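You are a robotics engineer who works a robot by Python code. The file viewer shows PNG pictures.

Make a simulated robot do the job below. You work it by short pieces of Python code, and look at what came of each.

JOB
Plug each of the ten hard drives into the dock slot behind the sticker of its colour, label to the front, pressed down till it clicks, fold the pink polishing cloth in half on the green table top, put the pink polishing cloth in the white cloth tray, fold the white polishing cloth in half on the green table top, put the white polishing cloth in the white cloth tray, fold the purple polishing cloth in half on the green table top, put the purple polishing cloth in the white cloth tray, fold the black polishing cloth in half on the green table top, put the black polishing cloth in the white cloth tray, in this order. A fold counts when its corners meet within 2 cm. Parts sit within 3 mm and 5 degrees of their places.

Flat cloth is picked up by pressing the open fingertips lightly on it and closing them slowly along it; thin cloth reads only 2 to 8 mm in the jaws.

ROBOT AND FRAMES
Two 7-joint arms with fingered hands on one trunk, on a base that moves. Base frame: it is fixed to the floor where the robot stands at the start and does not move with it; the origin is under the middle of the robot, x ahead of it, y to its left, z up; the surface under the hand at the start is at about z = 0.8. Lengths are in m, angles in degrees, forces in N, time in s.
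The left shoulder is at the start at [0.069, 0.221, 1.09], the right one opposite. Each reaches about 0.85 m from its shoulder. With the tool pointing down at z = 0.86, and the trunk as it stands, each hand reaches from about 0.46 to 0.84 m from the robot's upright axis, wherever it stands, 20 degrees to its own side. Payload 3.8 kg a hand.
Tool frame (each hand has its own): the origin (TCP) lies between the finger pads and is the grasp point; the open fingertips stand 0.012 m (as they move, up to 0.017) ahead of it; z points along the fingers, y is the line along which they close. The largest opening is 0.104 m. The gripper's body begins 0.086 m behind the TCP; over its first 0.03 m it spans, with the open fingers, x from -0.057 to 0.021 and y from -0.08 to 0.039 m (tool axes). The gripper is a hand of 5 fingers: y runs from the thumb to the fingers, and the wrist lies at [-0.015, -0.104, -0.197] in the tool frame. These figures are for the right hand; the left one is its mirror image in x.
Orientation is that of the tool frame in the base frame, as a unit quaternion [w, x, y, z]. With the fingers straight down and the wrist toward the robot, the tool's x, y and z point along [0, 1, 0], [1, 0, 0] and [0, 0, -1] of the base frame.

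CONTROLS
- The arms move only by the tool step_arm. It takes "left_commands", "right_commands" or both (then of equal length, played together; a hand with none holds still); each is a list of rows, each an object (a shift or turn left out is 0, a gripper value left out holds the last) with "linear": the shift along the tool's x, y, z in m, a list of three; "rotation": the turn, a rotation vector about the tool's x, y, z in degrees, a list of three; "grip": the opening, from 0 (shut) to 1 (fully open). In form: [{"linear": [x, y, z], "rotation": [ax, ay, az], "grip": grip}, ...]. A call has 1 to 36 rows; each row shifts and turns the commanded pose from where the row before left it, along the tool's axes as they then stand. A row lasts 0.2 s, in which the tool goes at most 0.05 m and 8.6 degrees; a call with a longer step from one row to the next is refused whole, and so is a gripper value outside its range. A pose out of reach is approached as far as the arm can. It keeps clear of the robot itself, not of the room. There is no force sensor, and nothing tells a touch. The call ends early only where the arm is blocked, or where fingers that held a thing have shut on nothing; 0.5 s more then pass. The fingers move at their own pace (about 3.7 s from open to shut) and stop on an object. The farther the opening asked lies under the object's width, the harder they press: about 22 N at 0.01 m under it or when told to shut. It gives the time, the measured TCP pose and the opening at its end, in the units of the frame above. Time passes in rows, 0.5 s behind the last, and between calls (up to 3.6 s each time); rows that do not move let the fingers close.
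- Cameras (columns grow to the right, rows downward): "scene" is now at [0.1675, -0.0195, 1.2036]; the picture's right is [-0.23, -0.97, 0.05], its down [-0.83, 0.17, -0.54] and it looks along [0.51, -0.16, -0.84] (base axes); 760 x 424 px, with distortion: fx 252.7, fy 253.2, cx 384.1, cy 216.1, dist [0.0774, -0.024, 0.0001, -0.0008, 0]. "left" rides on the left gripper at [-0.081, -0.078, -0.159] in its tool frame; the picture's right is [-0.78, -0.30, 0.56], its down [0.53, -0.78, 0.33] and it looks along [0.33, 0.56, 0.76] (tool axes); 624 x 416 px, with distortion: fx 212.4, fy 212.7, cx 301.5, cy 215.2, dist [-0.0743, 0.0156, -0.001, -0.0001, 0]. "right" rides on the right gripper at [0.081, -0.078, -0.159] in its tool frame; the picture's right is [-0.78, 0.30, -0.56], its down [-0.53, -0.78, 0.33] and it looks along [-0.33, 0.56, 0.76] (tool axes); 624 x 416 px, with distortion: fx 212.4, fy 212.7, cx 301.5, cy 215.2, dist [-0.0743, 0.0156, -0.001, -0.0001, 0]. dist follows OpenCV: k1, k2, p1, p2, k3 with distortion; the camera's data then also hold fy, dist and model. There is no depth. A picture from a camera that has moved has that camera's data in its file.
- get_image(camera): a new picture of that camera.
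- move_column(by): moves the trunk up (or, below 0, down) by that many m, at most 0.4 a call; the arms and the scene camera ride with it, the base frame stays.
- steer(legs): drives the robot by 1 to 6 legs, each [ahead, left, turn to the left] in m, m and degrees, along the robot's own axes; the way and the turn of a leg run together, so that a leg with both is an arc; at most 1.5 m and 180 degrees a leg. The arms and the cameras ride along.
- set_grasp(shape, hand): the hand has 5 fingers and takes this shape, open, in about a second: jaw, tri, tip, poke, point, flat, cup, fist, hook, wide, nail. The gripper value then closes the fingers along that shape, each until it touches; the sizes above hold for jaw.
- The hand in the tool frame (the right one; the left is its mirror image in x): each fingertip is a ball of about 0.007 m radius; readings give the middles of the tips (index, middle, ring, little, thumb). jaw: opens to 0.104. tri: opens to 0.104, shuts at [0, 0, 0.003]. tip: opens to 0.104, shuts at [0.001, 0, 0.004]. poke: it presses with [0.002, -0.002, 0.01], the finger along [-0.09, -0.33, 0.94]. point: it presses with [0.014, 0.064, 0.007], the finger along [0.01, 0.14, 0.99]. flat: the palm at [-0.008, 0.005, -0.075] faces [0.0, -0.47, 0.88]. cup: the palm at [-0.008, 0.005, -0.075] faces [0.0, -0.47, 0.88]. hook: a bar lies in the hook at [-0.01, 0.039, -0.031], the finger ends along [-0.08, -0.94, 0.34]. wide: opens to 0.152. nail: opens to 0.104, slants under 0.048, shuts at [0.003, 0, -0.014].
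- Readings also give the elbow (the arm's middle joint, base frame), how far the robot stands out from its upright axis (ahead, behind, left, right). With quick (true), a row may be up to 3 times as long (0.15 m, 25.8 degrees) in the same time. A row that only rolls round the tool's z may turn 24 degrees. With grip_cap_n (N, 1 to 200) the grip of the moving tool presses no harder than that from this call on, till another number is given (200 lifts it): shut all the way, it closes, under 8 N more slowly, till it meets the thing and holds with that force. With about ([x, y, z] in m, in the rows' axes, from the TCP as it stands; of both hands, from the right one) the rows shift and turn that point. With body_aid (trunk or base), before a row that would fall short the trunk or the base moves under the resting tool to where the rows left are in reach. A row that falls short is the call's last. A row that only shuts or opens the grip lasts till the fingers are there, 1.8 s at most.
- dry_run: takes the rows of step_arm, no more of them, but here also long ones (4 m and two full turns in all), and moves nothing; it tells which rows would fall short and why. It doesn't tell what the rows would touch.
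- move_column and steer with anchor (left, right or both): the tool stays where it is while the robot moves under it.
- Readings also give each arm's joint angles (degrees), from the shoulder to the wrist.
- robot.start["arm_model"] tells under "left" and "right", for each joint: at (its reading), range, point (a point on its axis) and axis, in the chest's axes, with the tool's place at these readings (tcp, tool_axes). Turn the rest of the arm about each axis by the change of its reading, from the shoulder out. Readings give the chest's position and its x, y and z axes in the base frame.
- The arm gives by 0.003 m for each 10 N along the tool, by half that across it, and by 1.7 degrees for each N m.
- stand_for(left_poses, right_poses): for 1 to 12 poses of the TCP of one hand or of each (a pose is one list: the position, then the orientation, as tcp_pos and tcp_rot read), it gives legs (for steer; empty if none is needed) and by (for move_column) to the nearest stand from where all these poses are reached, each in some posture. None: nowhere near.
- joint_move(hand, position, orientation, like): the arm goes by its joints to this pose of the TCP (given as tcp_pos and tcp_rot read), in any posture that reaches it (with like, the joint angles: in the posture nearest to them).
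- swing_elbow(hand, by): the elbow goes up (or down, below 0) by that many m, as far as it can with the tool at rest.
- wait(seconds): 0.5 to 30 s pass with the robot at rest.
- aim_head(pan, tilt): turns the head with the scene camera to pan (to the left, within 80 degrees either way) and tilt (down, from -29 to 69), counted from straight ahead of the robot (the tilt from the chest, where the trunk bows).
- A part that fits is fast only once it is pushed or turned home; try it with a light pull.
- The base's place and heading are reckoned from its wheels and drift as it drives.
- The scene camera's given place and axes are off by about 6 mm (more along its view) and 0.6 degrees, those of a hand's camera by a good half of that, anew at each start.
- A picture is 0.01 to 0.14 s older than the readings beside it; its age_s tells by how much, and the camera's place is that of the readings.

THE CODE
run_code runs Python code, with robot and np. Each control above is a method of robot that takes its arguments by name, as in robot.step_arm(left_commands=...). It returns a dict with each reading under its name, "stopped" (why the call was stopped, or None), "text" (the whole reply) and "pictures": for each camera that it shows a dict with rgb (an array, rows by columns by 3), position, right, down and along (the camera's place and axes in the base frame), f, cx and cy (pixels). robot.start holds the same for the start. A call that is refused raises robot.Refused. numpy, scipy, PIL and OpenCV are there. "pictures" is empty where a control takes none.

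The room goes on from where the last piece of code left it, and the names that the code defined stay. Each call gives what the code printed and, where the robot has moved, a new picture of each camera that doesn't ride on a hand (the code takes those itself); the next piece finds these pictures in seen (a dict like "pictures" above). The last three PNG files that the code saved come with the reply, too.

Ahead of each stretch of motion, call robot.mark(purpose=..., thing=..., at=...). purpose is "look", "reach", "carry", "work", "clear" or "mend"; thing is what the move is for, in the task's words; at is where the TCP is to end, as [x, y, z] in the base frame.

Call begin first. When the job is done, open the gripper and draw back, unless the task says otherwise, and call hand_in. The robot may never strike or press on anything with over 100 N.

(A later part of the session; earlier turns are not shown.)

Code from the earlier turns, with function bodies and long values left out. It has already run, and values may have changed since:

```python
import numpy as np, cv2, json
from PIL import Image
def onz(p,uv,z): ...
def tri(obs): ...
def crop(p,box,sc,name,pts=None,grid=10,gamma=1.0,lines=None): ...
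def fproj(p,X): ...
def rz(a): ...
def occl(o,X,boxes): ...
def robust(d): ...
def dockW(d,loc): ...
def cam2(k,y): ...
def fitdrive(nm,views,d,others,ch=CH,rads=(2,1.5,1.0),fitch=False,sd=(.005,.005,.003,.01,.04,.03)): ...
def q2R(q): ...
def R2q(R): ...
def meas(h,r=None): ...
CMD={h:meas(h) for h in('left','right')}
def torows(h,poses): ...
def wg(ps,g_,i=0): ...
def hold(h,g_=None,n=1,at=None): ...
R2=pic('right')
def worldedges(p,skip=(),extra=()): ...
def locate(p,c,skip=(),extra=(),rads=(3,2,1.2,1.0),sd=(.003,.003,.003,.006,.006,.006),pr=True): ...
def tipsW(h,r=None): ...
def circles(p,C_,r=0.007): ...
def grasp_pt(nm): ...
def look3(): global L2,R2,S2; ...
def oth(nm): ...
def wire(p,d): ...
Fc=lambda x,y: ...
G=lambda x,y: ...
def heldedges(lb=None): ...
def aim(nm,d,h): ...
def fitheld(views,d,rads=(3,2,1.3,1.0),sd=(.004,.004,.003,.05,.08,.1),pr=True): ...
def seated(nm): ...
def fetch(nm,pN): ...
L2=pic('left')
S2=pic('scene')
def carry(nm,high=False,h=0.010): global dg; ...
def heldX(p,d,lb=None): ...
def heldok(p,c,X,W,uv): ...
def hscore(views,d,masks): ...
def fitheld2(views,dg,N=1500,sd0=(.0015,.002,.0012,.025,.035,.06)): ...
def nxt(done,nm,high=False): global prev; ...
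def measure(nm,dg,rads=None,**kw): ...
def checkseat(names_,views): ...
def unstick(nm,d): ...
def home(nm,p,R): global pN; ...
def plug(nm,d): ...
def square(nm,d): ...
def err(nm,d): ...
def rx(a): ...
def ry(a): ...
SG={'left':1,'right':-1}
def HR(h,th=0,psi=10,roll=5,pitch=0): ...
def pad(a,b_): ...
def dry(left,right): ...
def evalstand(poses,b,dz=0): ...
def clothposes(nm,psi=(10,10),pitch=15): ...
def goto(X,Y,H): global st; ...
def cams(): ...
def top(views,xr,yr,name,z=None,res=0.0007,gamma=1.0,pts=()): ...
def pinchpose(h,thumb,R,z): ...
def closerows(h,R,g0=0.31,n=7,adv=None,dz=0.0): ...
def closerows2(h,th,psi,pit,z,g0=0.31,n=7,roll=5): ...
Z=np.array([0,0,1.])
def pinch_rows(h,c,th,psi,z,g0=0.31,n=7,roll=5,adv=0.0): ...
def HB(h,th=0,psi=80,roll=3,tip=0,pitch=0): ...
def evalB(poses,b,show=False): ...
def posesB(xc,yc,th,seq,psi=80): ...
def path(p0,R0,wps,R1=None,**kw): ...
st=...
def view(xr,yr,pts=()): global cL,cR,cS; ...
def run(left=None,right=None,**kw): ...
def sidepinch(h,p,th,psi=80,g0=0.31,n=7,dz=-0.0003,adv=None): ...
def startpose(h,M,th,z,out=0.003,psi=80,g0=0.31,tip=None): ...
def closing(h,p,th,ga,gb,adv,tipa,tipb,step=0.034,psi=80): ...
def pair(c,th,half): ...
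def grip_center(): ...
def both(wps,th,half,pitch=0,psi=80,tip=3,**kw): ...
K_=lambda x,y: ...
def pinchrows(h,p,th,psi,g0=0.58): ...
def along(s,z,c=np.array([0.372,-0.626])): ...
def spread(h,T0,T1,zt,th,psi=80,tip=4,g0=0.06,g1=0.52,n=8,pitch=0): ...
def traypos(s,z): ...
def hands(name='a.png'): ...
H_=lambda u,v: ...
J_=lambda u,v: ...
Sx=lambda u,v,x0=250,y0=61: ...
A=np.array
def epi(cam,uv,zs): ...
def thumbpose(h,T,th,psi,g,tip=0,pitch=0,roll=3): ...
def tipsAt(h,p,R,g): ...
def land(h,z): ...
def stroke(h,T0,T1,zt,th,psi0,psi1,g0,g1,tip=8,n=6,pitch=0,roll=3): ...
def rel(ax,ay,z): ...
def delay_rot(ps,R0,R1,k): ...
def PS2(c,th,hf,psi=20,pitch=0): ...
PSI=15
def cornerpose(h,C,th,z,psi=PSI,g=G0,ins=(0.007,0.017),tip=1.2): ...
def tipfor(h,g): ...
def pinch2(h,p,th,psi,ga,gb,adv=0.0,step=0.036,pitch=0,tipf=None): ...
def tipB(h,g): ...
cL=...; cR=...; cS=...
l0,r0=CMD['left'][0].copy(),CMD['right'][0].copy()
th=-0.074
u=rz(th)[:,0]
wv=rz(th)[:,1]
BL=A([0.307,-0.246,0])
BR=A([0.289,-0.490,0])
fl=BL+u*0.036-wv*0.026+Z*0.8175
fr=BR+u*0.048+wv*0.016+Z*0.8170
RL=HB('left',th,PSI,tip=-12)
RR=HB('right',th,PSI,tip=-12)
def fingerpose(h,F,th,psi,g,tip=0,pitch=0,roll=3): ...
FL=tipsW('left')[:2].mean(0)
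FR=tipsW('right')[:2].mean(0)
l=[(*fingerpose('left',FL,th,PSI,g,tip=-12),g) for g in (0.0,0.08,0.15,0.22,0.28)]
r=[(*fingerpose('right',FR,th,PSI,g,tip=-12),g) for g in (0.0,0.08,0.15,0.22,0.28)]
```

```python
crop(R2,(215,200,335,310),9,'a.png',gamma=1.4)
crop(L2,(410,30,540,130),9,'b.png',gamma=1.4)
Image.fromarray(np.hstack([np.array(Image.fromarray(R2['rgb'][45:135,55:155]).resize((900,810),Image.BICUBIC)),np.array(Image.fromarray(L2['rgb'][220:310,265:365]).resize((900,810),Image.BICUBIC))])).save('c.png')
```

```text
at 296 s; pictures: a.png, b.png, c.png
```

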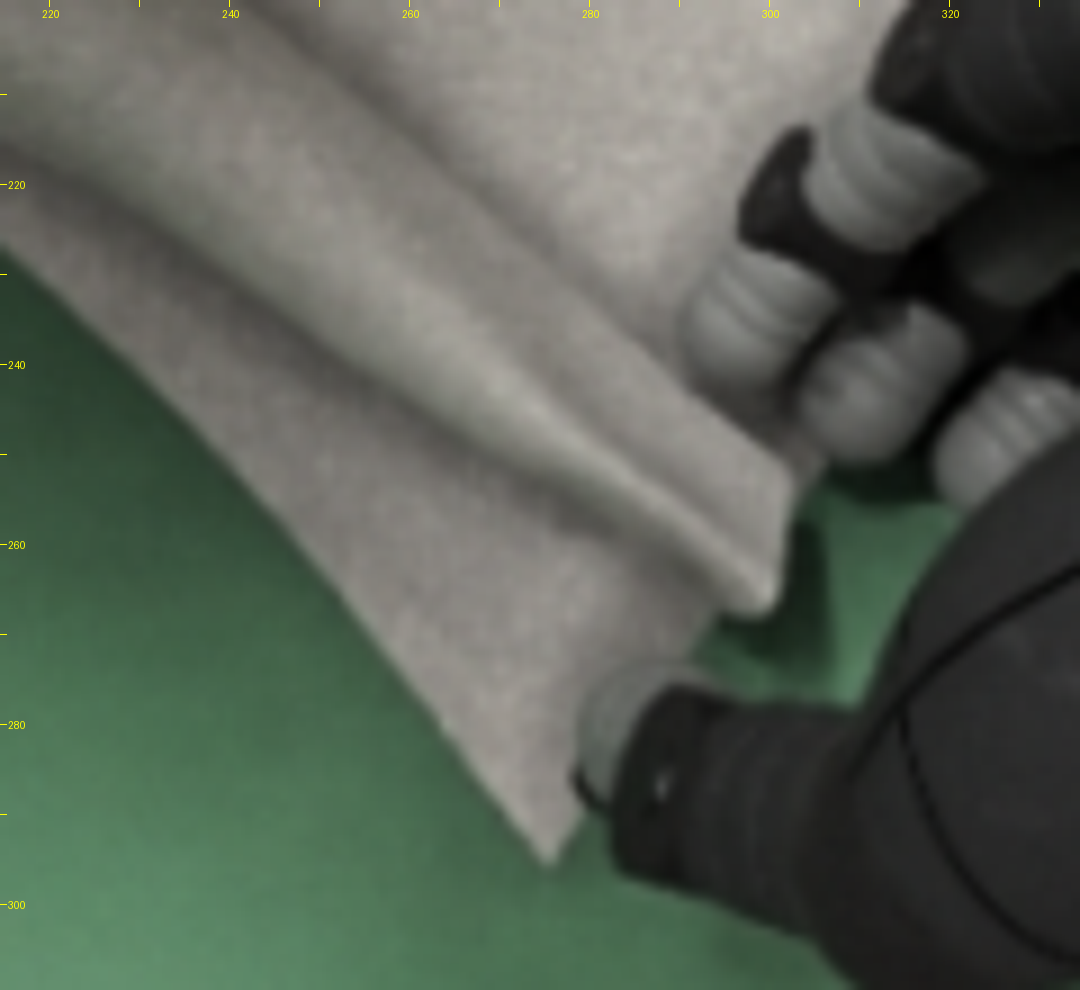

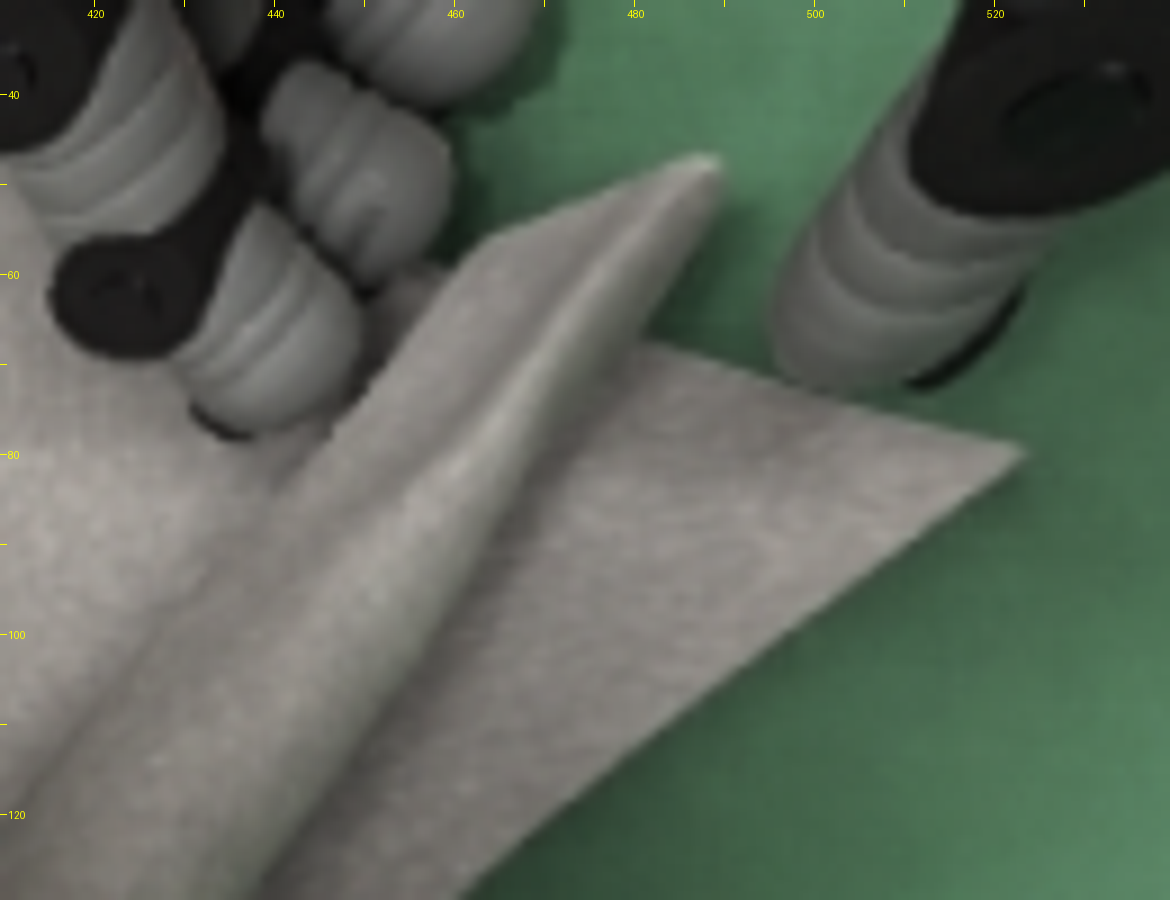

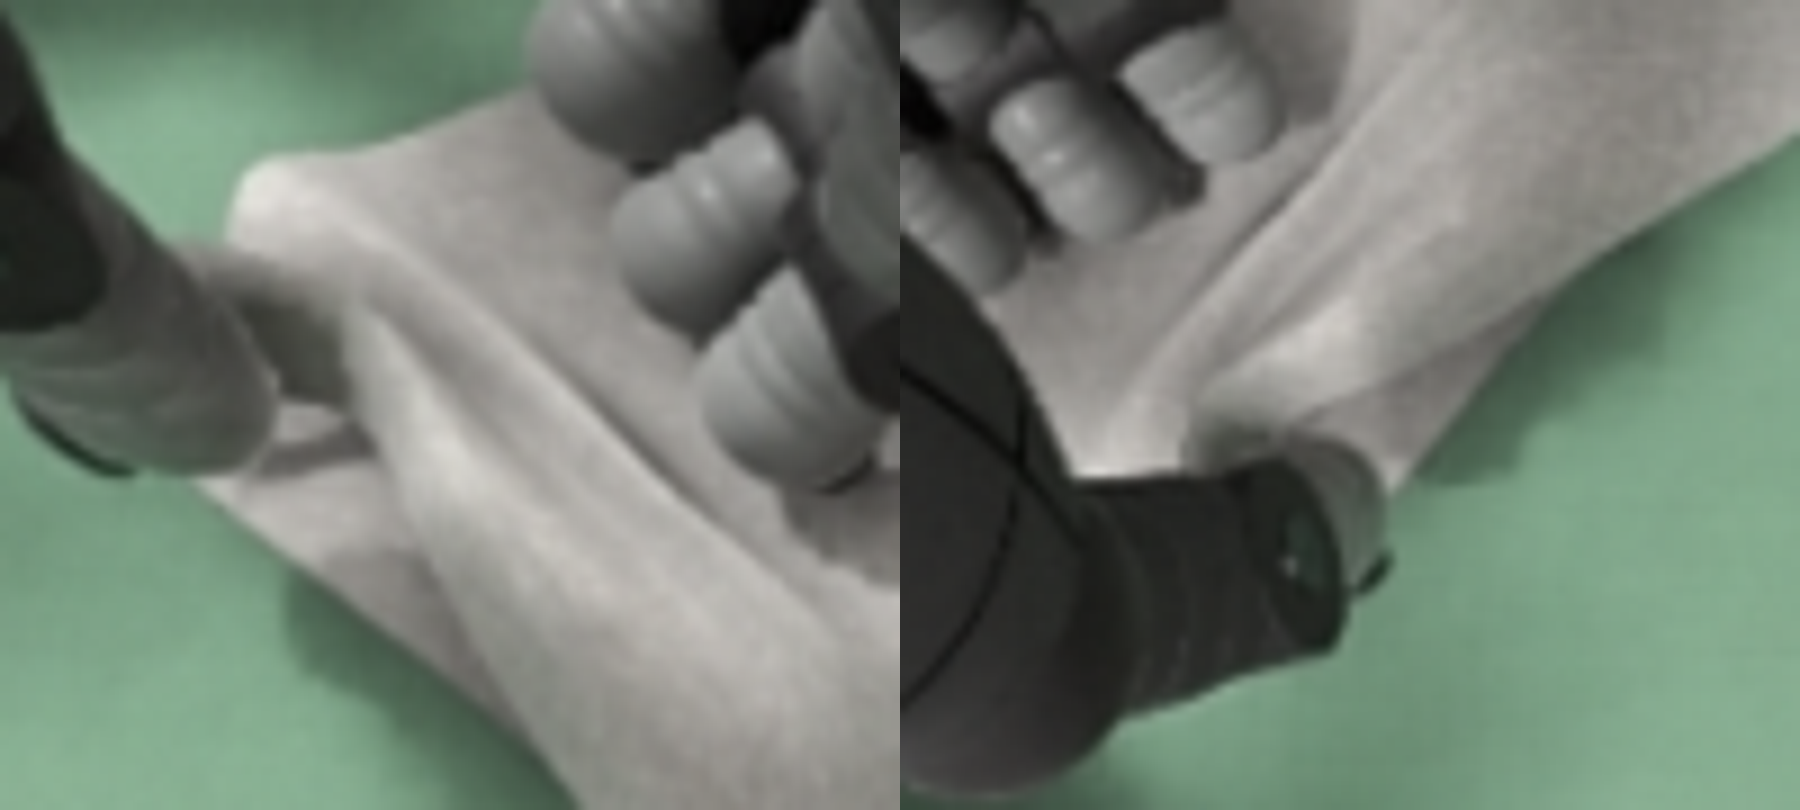

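```python
P=np.array([[0.307,-0.246,0.7995],[0.289,-0.490,0.7995]])
print(fproj(cR,P),fproj(cS,P),fproj(cL,P))
crop(R2,(60,60,130,120),15,'a.png',gamma=1.2,pts=fproj(cR,P[:1]))
crop(S2,(272,182,332,217),18,'b.png',gamma=1.3,pts=fproj(cS,P[:1]))
crop(S2,(350,172,410,207),18,'c.png',gamma=1.3,pts=fproj(cS,P[1:]))
for z in (0.802,0.808,0.814): print(onz(cR,A([82,98.]),z),onz(cR,A([91,91.]),z))
print(tri([(cR,A([298,267.])),(cL,A([488.5,47.5]))]),tri([(cR,A([302,251.])),(cL,A([463,56.]))]))
```

```text
[[ 59.38376958  84.80799383]
 [275.54717374 295.24287307]] [[283.75954328 210.34065445]
 [399.9367623  200.99305987]] [[306.16990532 289.227759  ]
 [520.86747072  80.13079398]]
[ 0.31018098 -0.26367865  0.802     ] [ 0.31909967 -0.26197532  0.802     ]
[ 0.30896174 -0.26833275  0.808     ] [ 0.31760523 -0.26668198  0.808     ]
[ 0.30774249 -0.27298685  0.814     ] [ 0.3161108  -0.27138864  0.814     ]
(array([ 0.31633272, -0.48182164,  0.82727828]), [array([ 0.1, -0.2]), array([0.3, 0.1])]) (array([ 0.3327116 , -0.48074301,  0.81591558]), [array([-0.4,  0.6]), array([-0.7, -0.3])])
at 296 s; pictures: a.png, b.png, c.png
```

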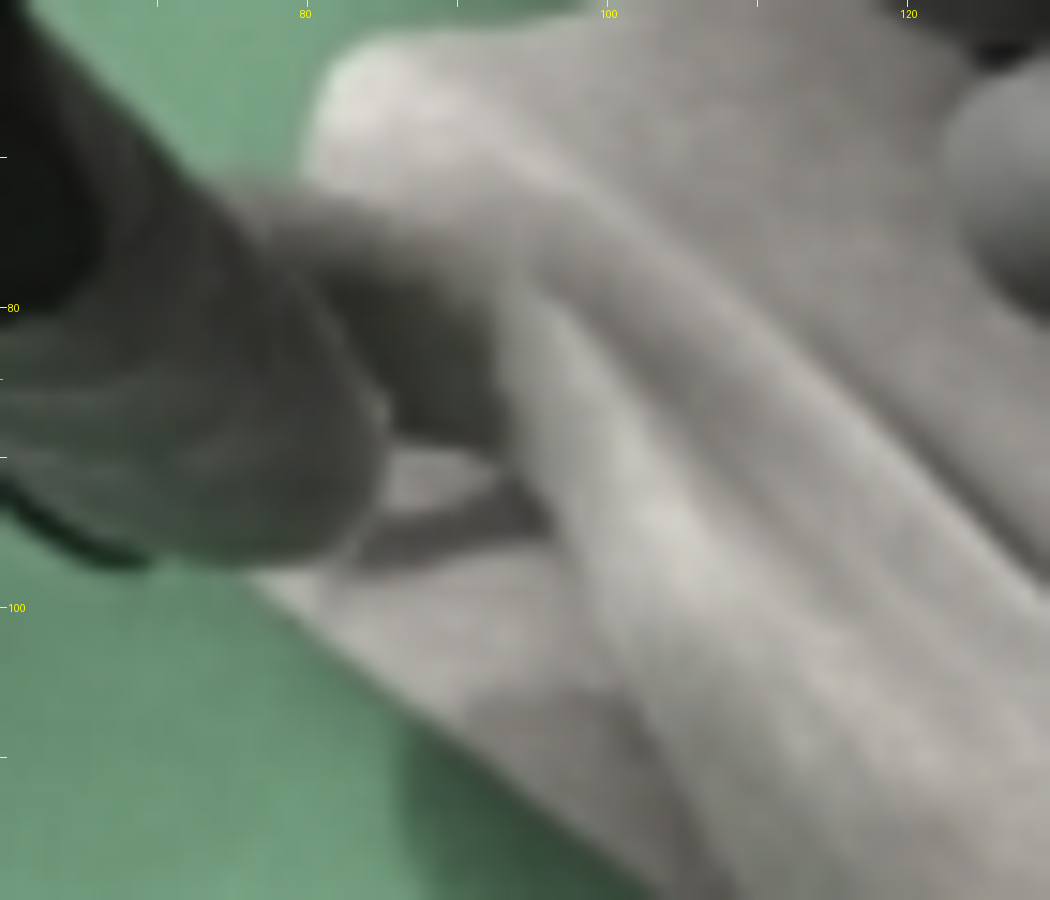

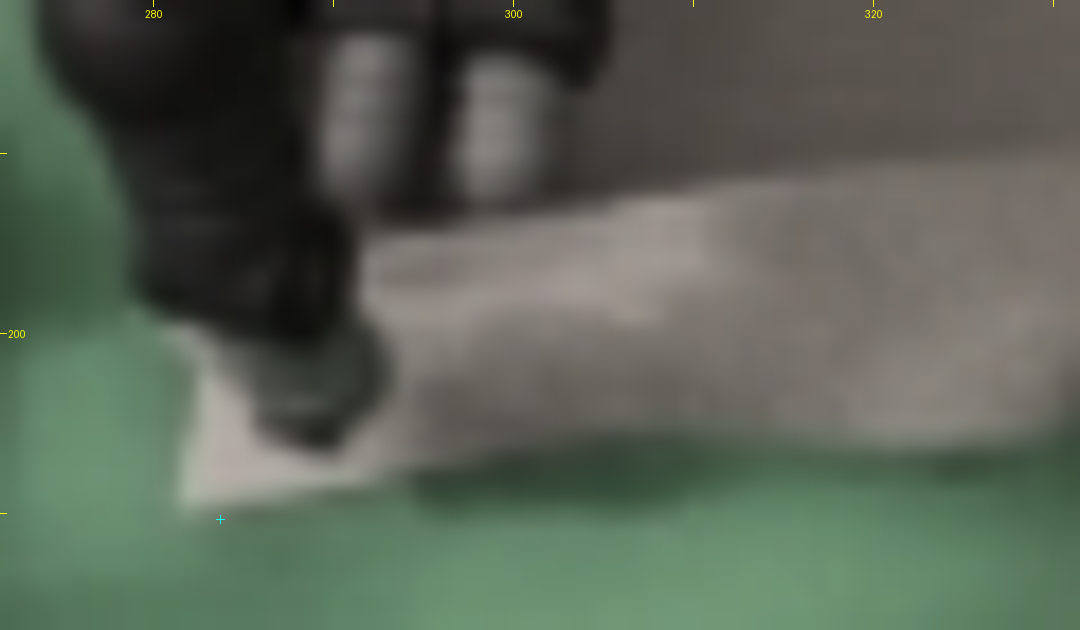

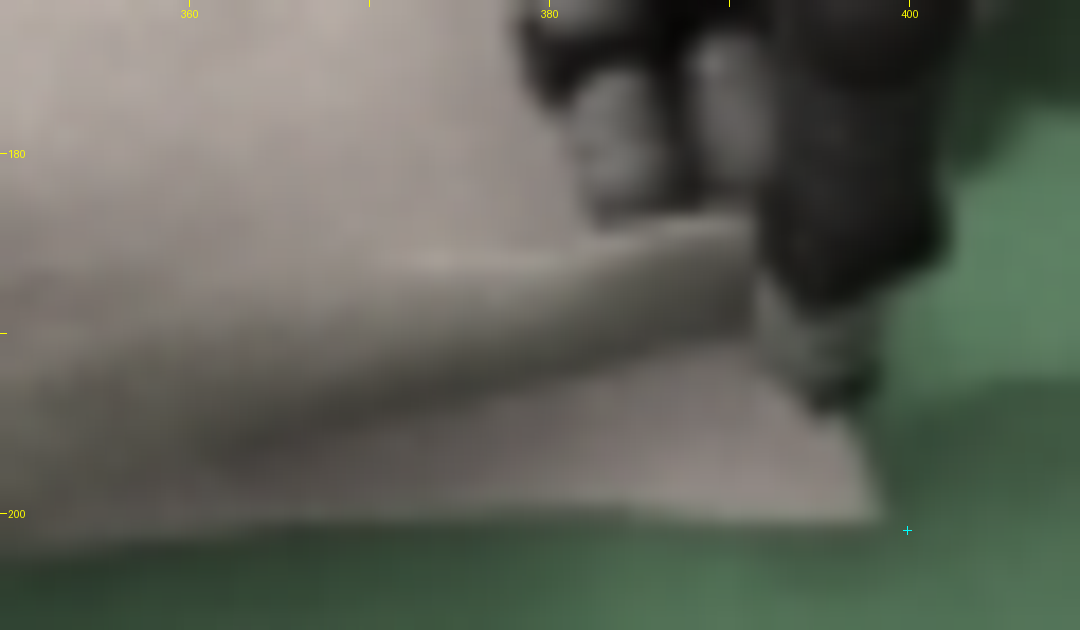

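```python
def twopt(h,T,F,th,psi=PSI,roll=3):
    """pose and grip so that thumb centre is at T and the index/middle mean at distance/height of F"""
    T=np.array(T,float);F=np.array(F,float);d=np.linalg.norm(F[:2]-T[:2]);sep=np.hypot(d,F[2]-T[2]);g=max(0,(sep-0.0155)/0.104)
    tip=np.degrees(np.arctan2(F[2]-T[2]+0.001,d));p,R=thumbpose(h,T,th,psi,g,tip=tip,roll=roll);return (p,R,g)
hd=lambda h,psi=PSI:rz(th-SG[h]*np.radians(psi))[:,0]
def TF(h,T,d,zf,psi=PSI): 
    F=np.array(T)+hd(h,psi)*d;F[2]=zf;return twopt(h,T,F,th,psi)
r=[TF('right',[0.306,-0.479,0.821],0.046,0.813),TF('right',[0.316,-0.478,0.822],0.046,0.816),TF('right',[0.328,-0.478,0.821],0.046,0.816),TF('right',[0.339,-0.478,0.818],0.044,0.814),TF('right',[0.345,-0.478,0.8135],0.042,0.8105)]
l=[(*fingerpose('left',FL,th,PSI,g,tip=-12),g) for g in (0.34,0.40,0.46,0.52,0.55)]
print([round(np.linalg.norm(x['rotation']),1) for x in torows('right',r)],[round(q[2],2) for q in r])
robot.mark(purpose='work',thing='white polishing cloth',at=r[-1][0].tolist())
run(l,r);print(tipsW('right').round(4))
view((0.25,0.50),(-0.54,-0.20))
crop(S2,(270,160,410,220),10,'c.png',gamma=1.3)
```

```text
[np.float64(3.3), np.float64(2.4), np.float64(1.2), np.float64(1.1), np.float64(1.2)] [np.float64(0.3), np.float64(0.3), np.float64(0.3), np.float64(0.28), np.float64(0.26)]
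left t 297.3 at [ 0.3171 -0.2682  0.8197] meas-cmd mm [ 1.1  0.4 -0.3] deg [ 0.  -0.2  0.3] open 0.0563 q [97.8, 41.7, -93.8, 98.1, 70.3, -63.4, 45.5]
right t 297.3 at [ 0.366  -0.4743  0.8153] meas-cmd mm [-0.1 -0.1 -0.2] deg [-0.1  0.1  0.3] open 0.0269 q [93.3, 41.3, -90.5, 92.5, 60.8, -56.8, 47.4]
[[ 0.3831 -0.4645  0.8124]
 [ 0.3866 -0.481   0.8105]
 [ 0.3877 -0.4986  0.8124]
 [ 0.3926 -0.5139  0.8244]
 [ 0.3496 -0.4772  0.8137]]
at 297 s; pictures: scene, a.png, b.png, c.png
```

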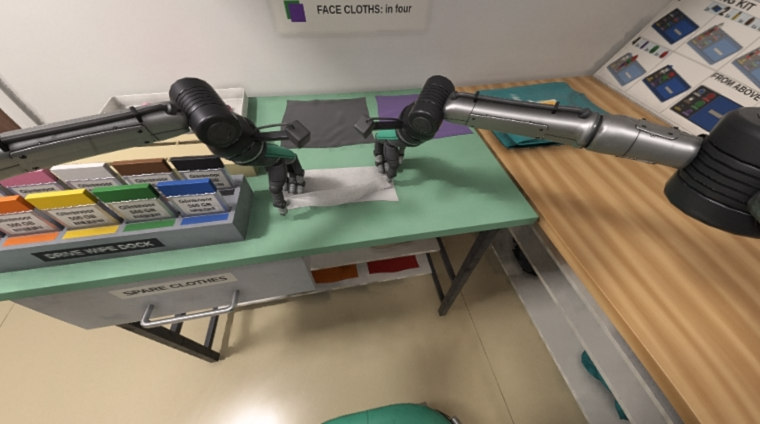

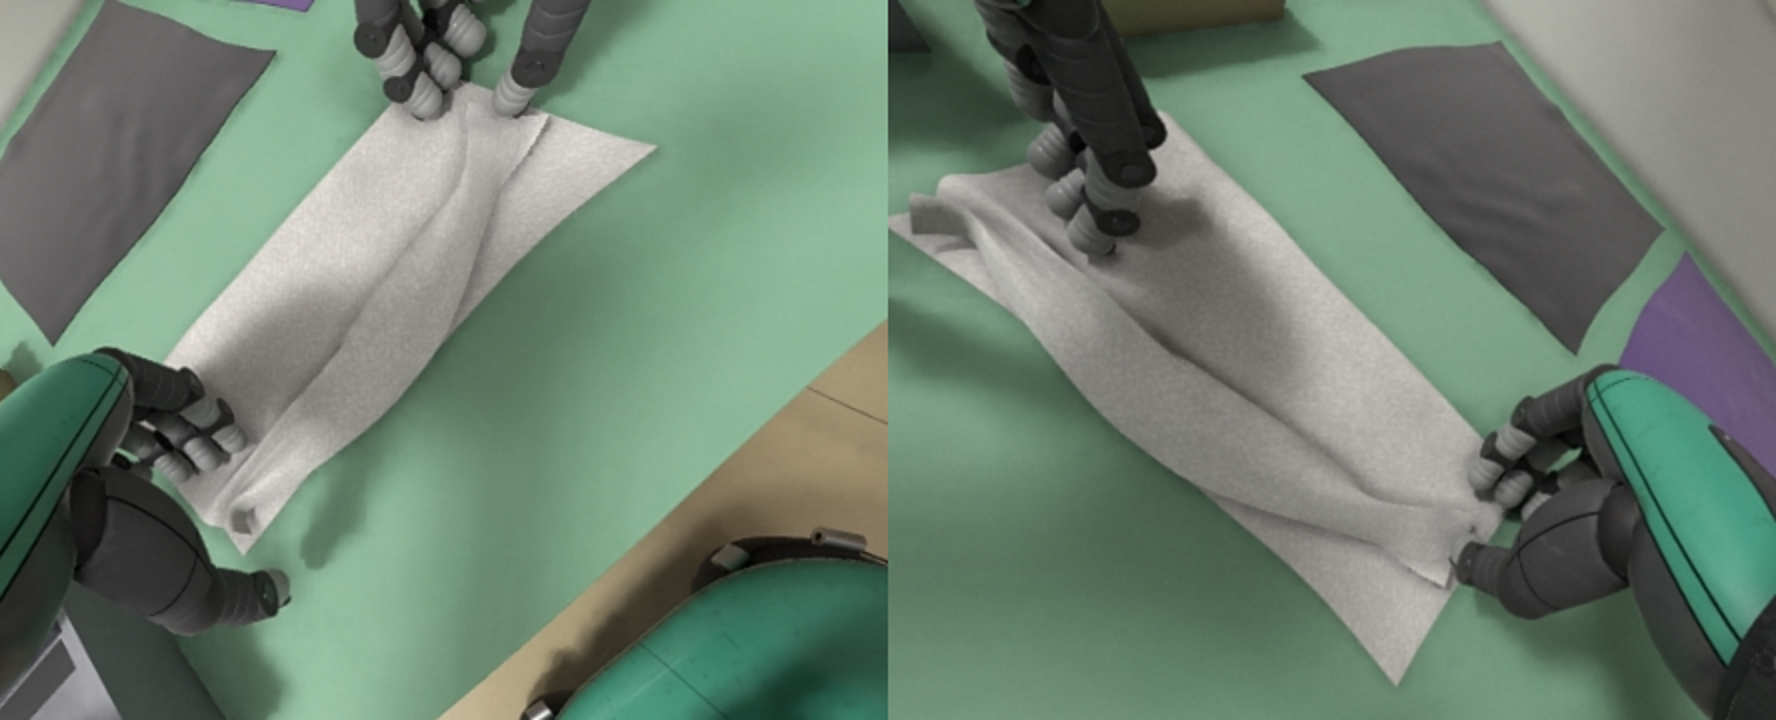

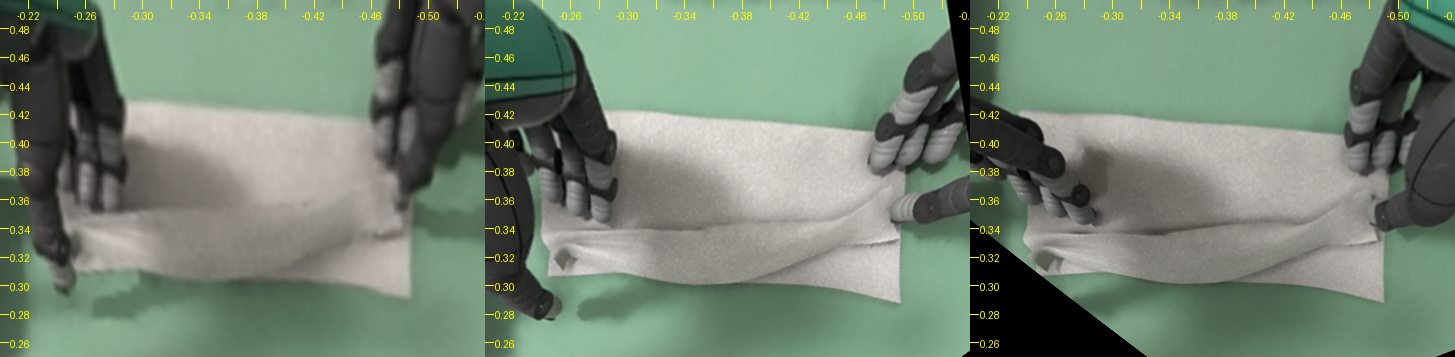

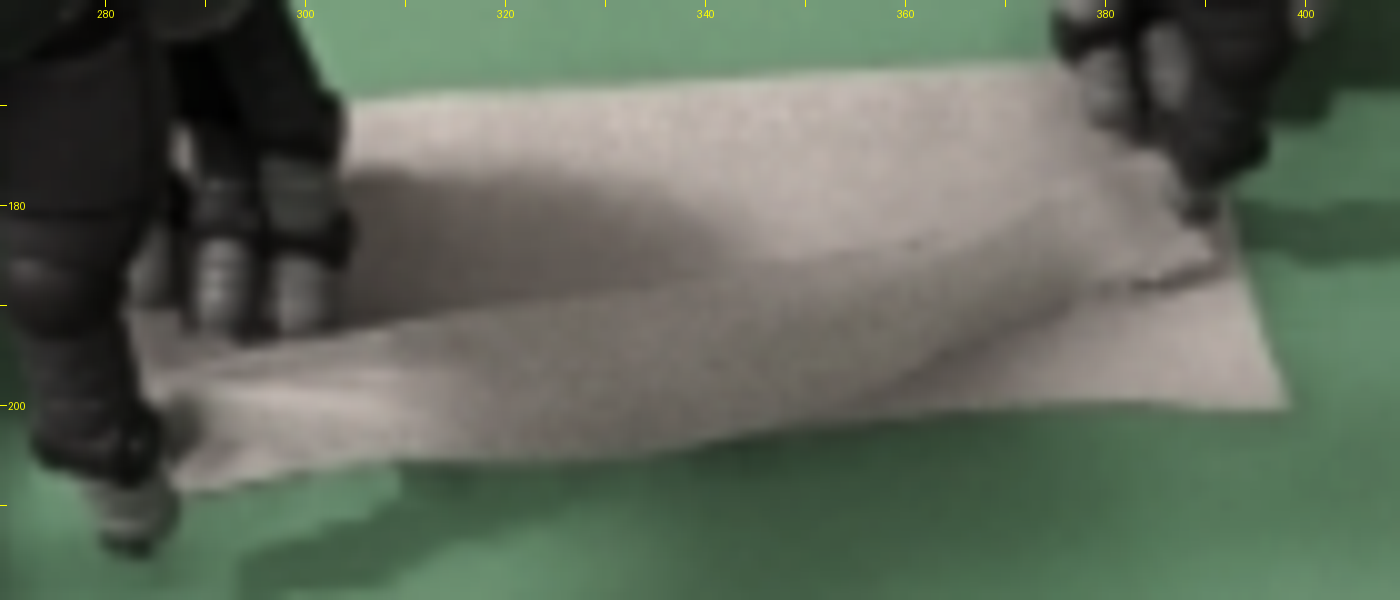

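```python
Fp=A([0.385,-0.472,0.8078])
r=[]
for f in (0,0,0.15,0.3,0.45,0.6,0.75,0.9,1.0):
    T=A([0.346,-0.476,0])*(1-f)+A([0.303,-0.481,0])*f;T[2]=np.interp(f,[0,0.3,0.55,1],[0.8095,0.8088,0.8070,0.8068])
    r.append(twopt('right',T,Fp,th,psi=15-4*f))
print([round(q[2],2) for q in r])
run(None,r);print(tipsW('right').round(4))
view((0.25,0.50),(-0.54,-0.20))
crop(L2,(270,215,350,290),13,'c.png',gamma=1.3)
```

```text
[np.float64(0.23), np.float64(0.23), np.float64(0.29), np.float64(0.35), np.float64(0.42), np.float64(0.48), np.float64(0.54), np.float64(0.6), np.float64(0.64)]
right t 299.8 at [ 0.3439 -0.4762  0.81  ] meas-cmd mm [-0.2  0.1 -0.8] deg [ 0.2 -0.1 -0.1] open 0.0689 q [90.9, 45.9, -90.6, 102.2, 49.6, -57.7, 60.0]
[[ 0.3832 -0.4648  0.8072]
 [ 0.3877 -0.4823  0.8063]
 [ 0.388  -0.4987  0.8096]
 [ 0.3902 -0.5145  0.8208]
 [ 0.2999 -0.4817  0.8057]]
at 300 s; pictures: scene, a.png, b.png, c.png
```

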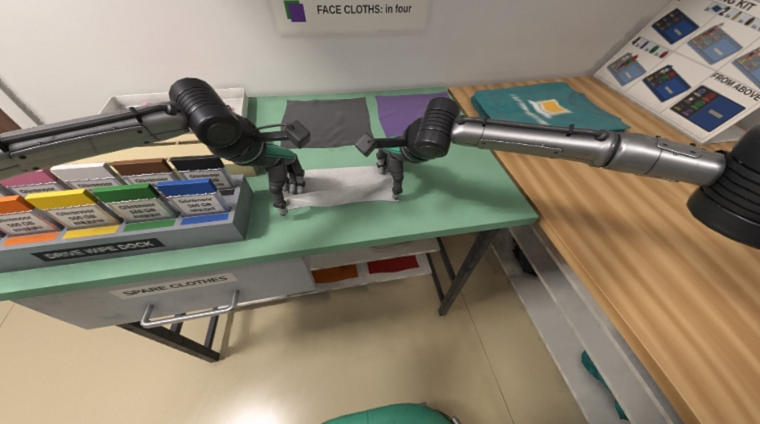

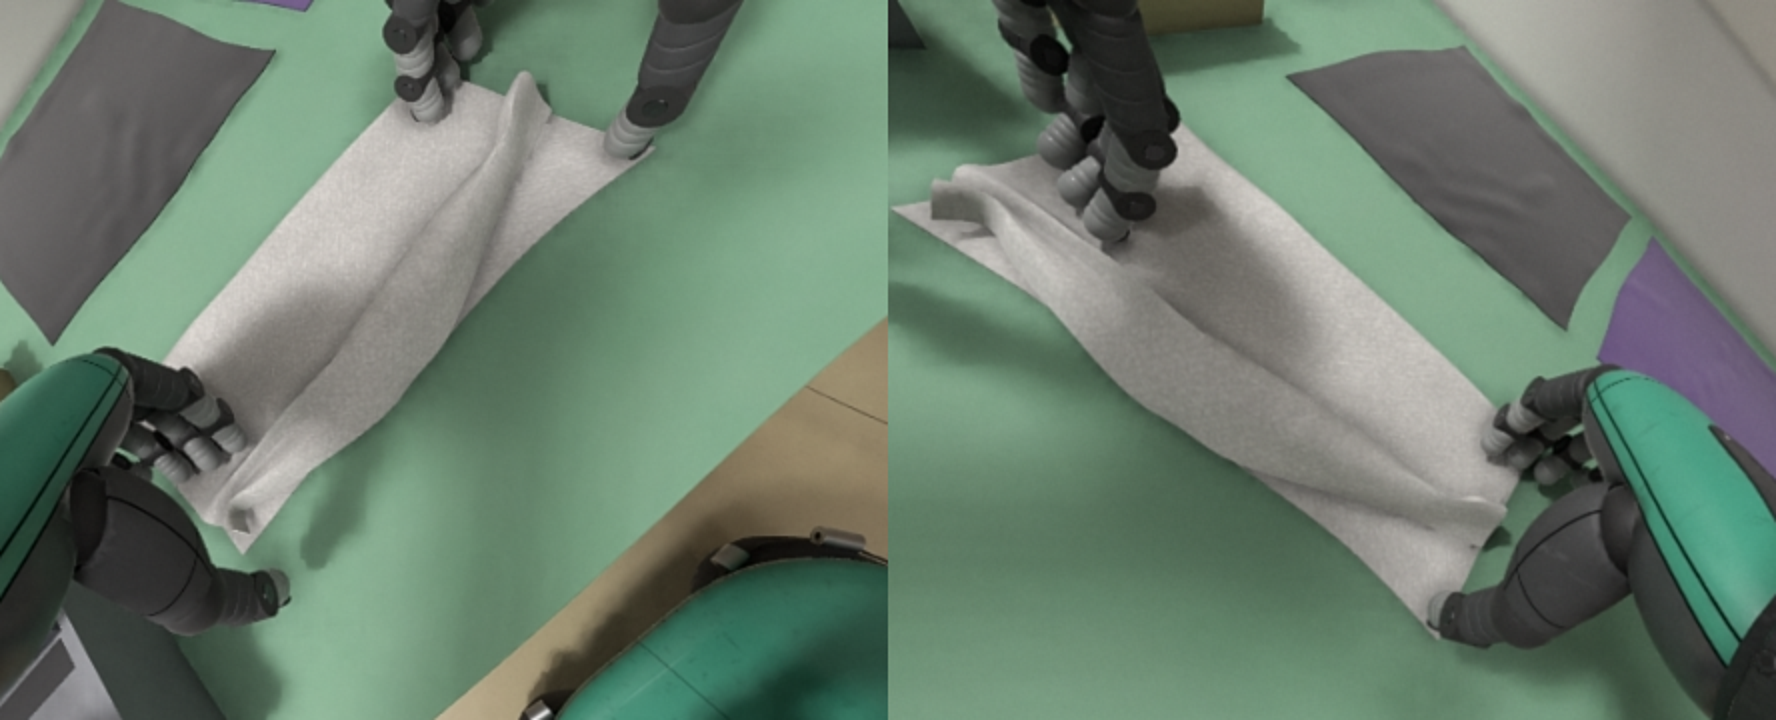

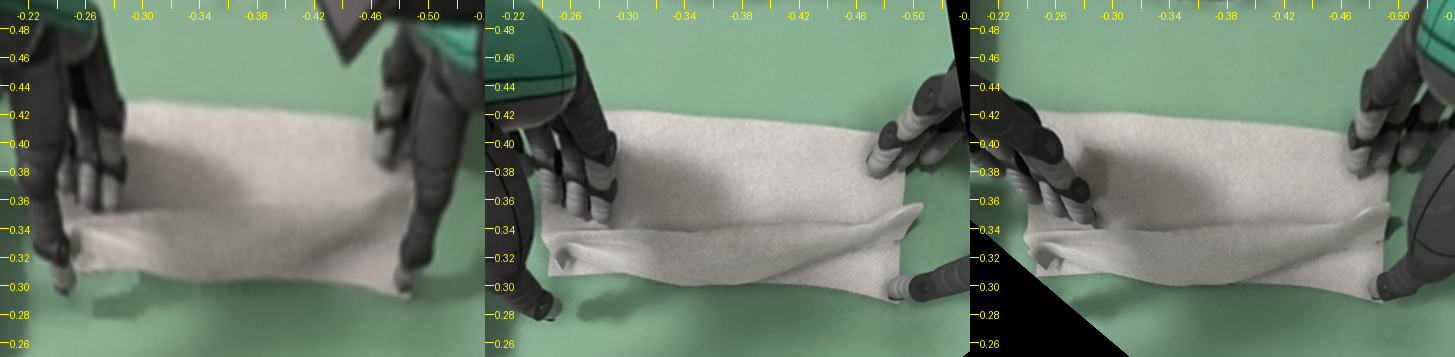

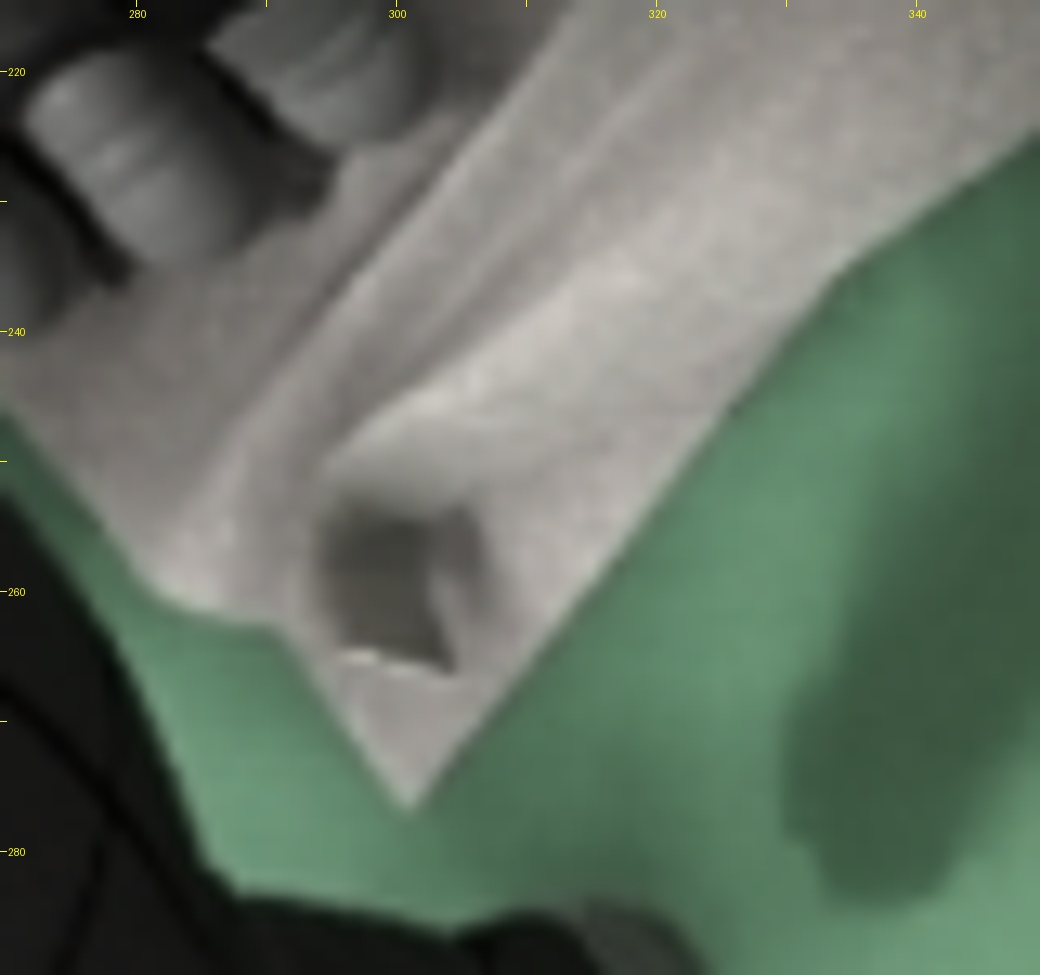

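```python
Fp=A([0.386,-0.466,0.8078])
r=[twopt('right',T,Fp+Z*dz,th,psi=ps) for T,dz,ps in (([0.304,-0.479,0.814],0.003,11),([0.311,-0.477,0.820],0.004,12),([0.318,-0.475,0.822],0.004,12),([0.325,-0.474,0.822],0.004,13),([0.332,-0.473,0.821],0.004,13),([0.339,-0.472,0.819],0.003,14),([0.345,-0.472,0.814],0.001,14),([0.346,-0.472,0.8085],-0.001,14),([0.346,-0.472,0.8060],-0.002,14))]
print([round(np.linalg.norm(x['rotation']),1) for x in torows('right',r)],[round(q[2],2) for q in r])
robot.mark(purpose='mend',thing='white polishing cloth',at=r[-1][0].tolist())
run(None,r);print(tipsW('right').round(4),st['right_fingertips'])
look3();cS,cL,cR=cams()
crop(R2,(225,210,335,350),7,'a.png',gamma=1.4)
crop(L2,(350,10,520,110),8,'b.png',gamma=1.4)
```

```text
[np.float64(2.9), np.float64(4.0), np.float64(2.2), np.float64(1.3), np.float64(0.1), np.float64(1.0), np.float64(2.9), np.float64(4.8), np.float64(2.1)] [np.float64(0.65), np.float64(0.58), np.float64(0.52), np.float64(0.45), np.float64(0.38), np.float64(0.31), np.float64(0.25), np.float64(0.24), np.float64(0.24)]
right t 302.1 at [ 0.3667 -0.4684  0.8094] meas-cmd mm [ 0.6  0.3 -0. ] deg [ 0.1  0.2 -0. ] open 0.0216 q [91.5, 42.1, -90.5, 95.3, 53.9, -54.8, 53.4]
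[[ 0.3757 -0.4614  0.8081]
 [ 0.3826 -0.4767  0.8073]
 [ 0.3858 -0.4931  0.8081]
 [ 0.3909 -0.5092  0.8193]
 [ 0.362  -0.4672  0.8116]] [[0.0053, 0.01, 0.0018], [-0.011, 0.0142, 0.0018], [-0.0276, 0.0146, 0.0001], [-0.0437, 0.0171, -0.012], [0.0021, -0.0044, -0.0022]]
at 302 s; pictures: scene, a.png, b.png
```

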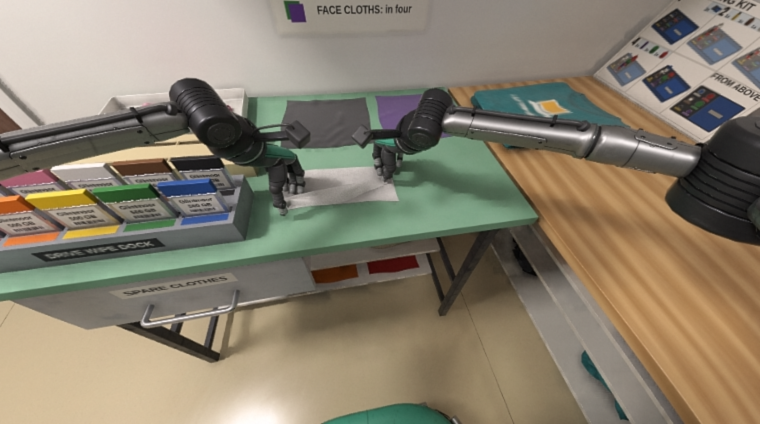

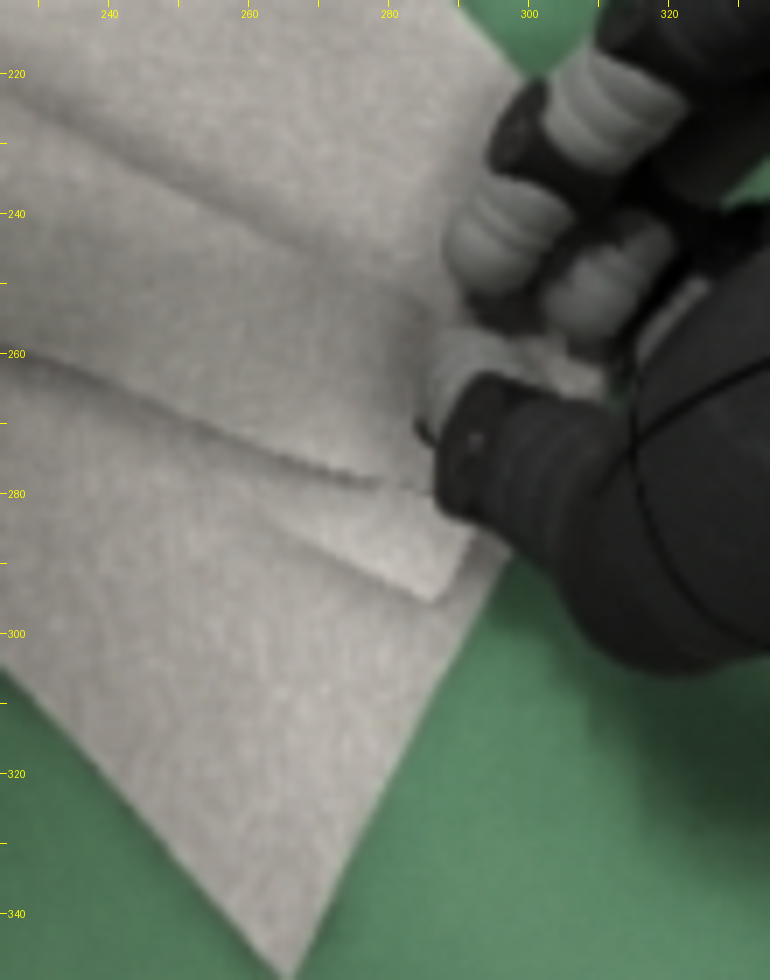

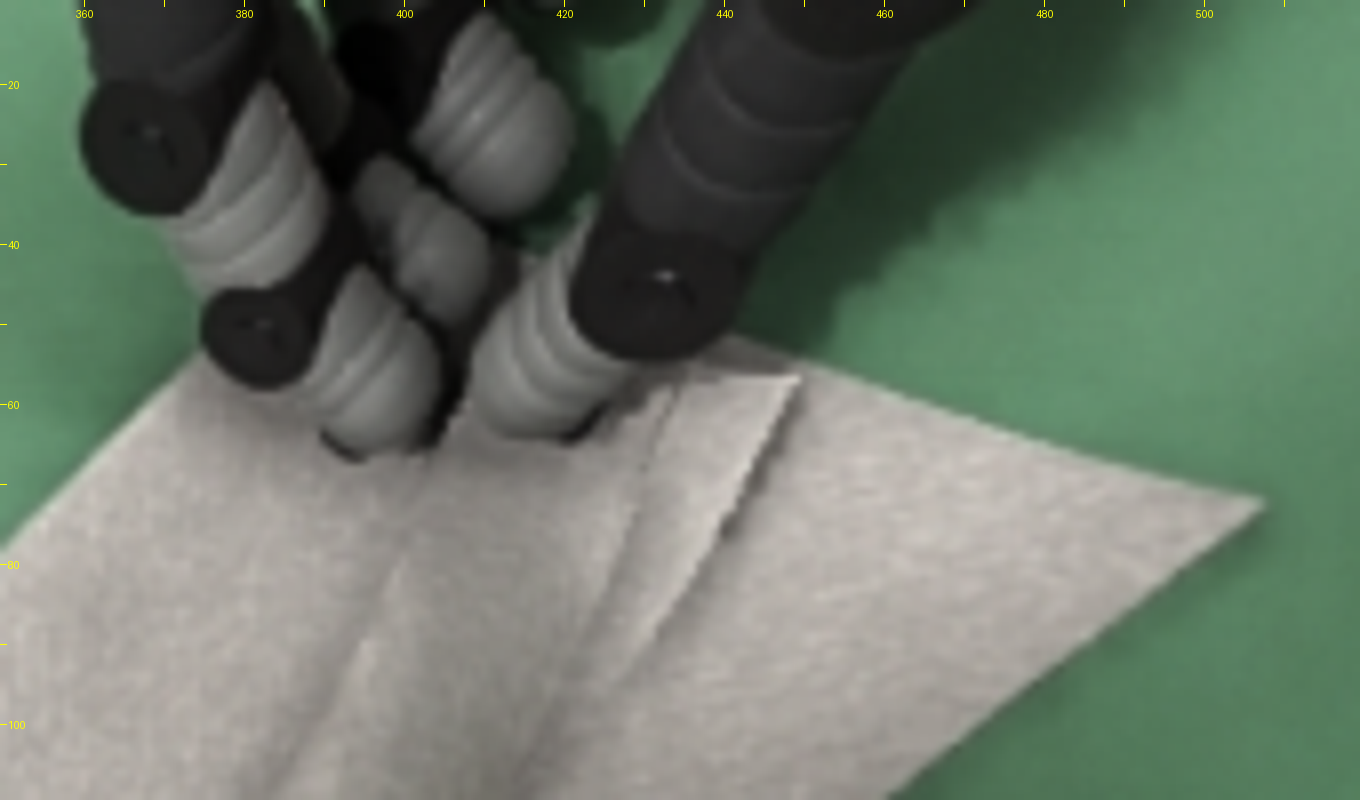

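```python
Fp=A([0.388,-0.466,0.8052])
r=[twopt('right',[x,y,z],Fp,th,psi=ps) for x,y,z,ps in ((0.340,-0.4725,0.8052,14),(0.334,-0.473,0.8048,13.5),(0.328,-0.4735,0.8044,13),(0.322,-0.474,0.8042,12.5))]
run(None,r);print(tipsW('right').round(4),st['right_fingertips'])
look3();cS,cL,cR=cams()
crop(R2,(225,210,335,350),7,'a.png',gamma=1.4)
crop(L2,(350,10,520,110),8,'b.png',gamma=1.4)
```

```text
right t 304.0 at [ 0.3576 -0.4685  0.8122] meas-cmd mm [2.5 0.9 4. ] deg [ 0.2 -0.2  0.2] open 0.0601 q [91.1, 43.7, -90.3, 98.7, 51.1, -55.9, 57.0]
[[ 0.3886 -0.4573  0.8093]
 [ 0.3925 -0.4745  0.8091]
 [ 0.3945 -0.4921  0.8118]
 [ 0.3969 -0.5074  0.8225]
 [ 0.319  -0.473   0.8092]] [[0.0063, 0.0322, 0.0044], [-0.0113, 0.0335, 0.0036], [-0.0288, 0.033, -0.0001], [-0.0437, 0.0335, -0.0116], [0.0011, -0.0389, 0.0017]]
at 304 s; pictures: scene, a.png, b.png
```

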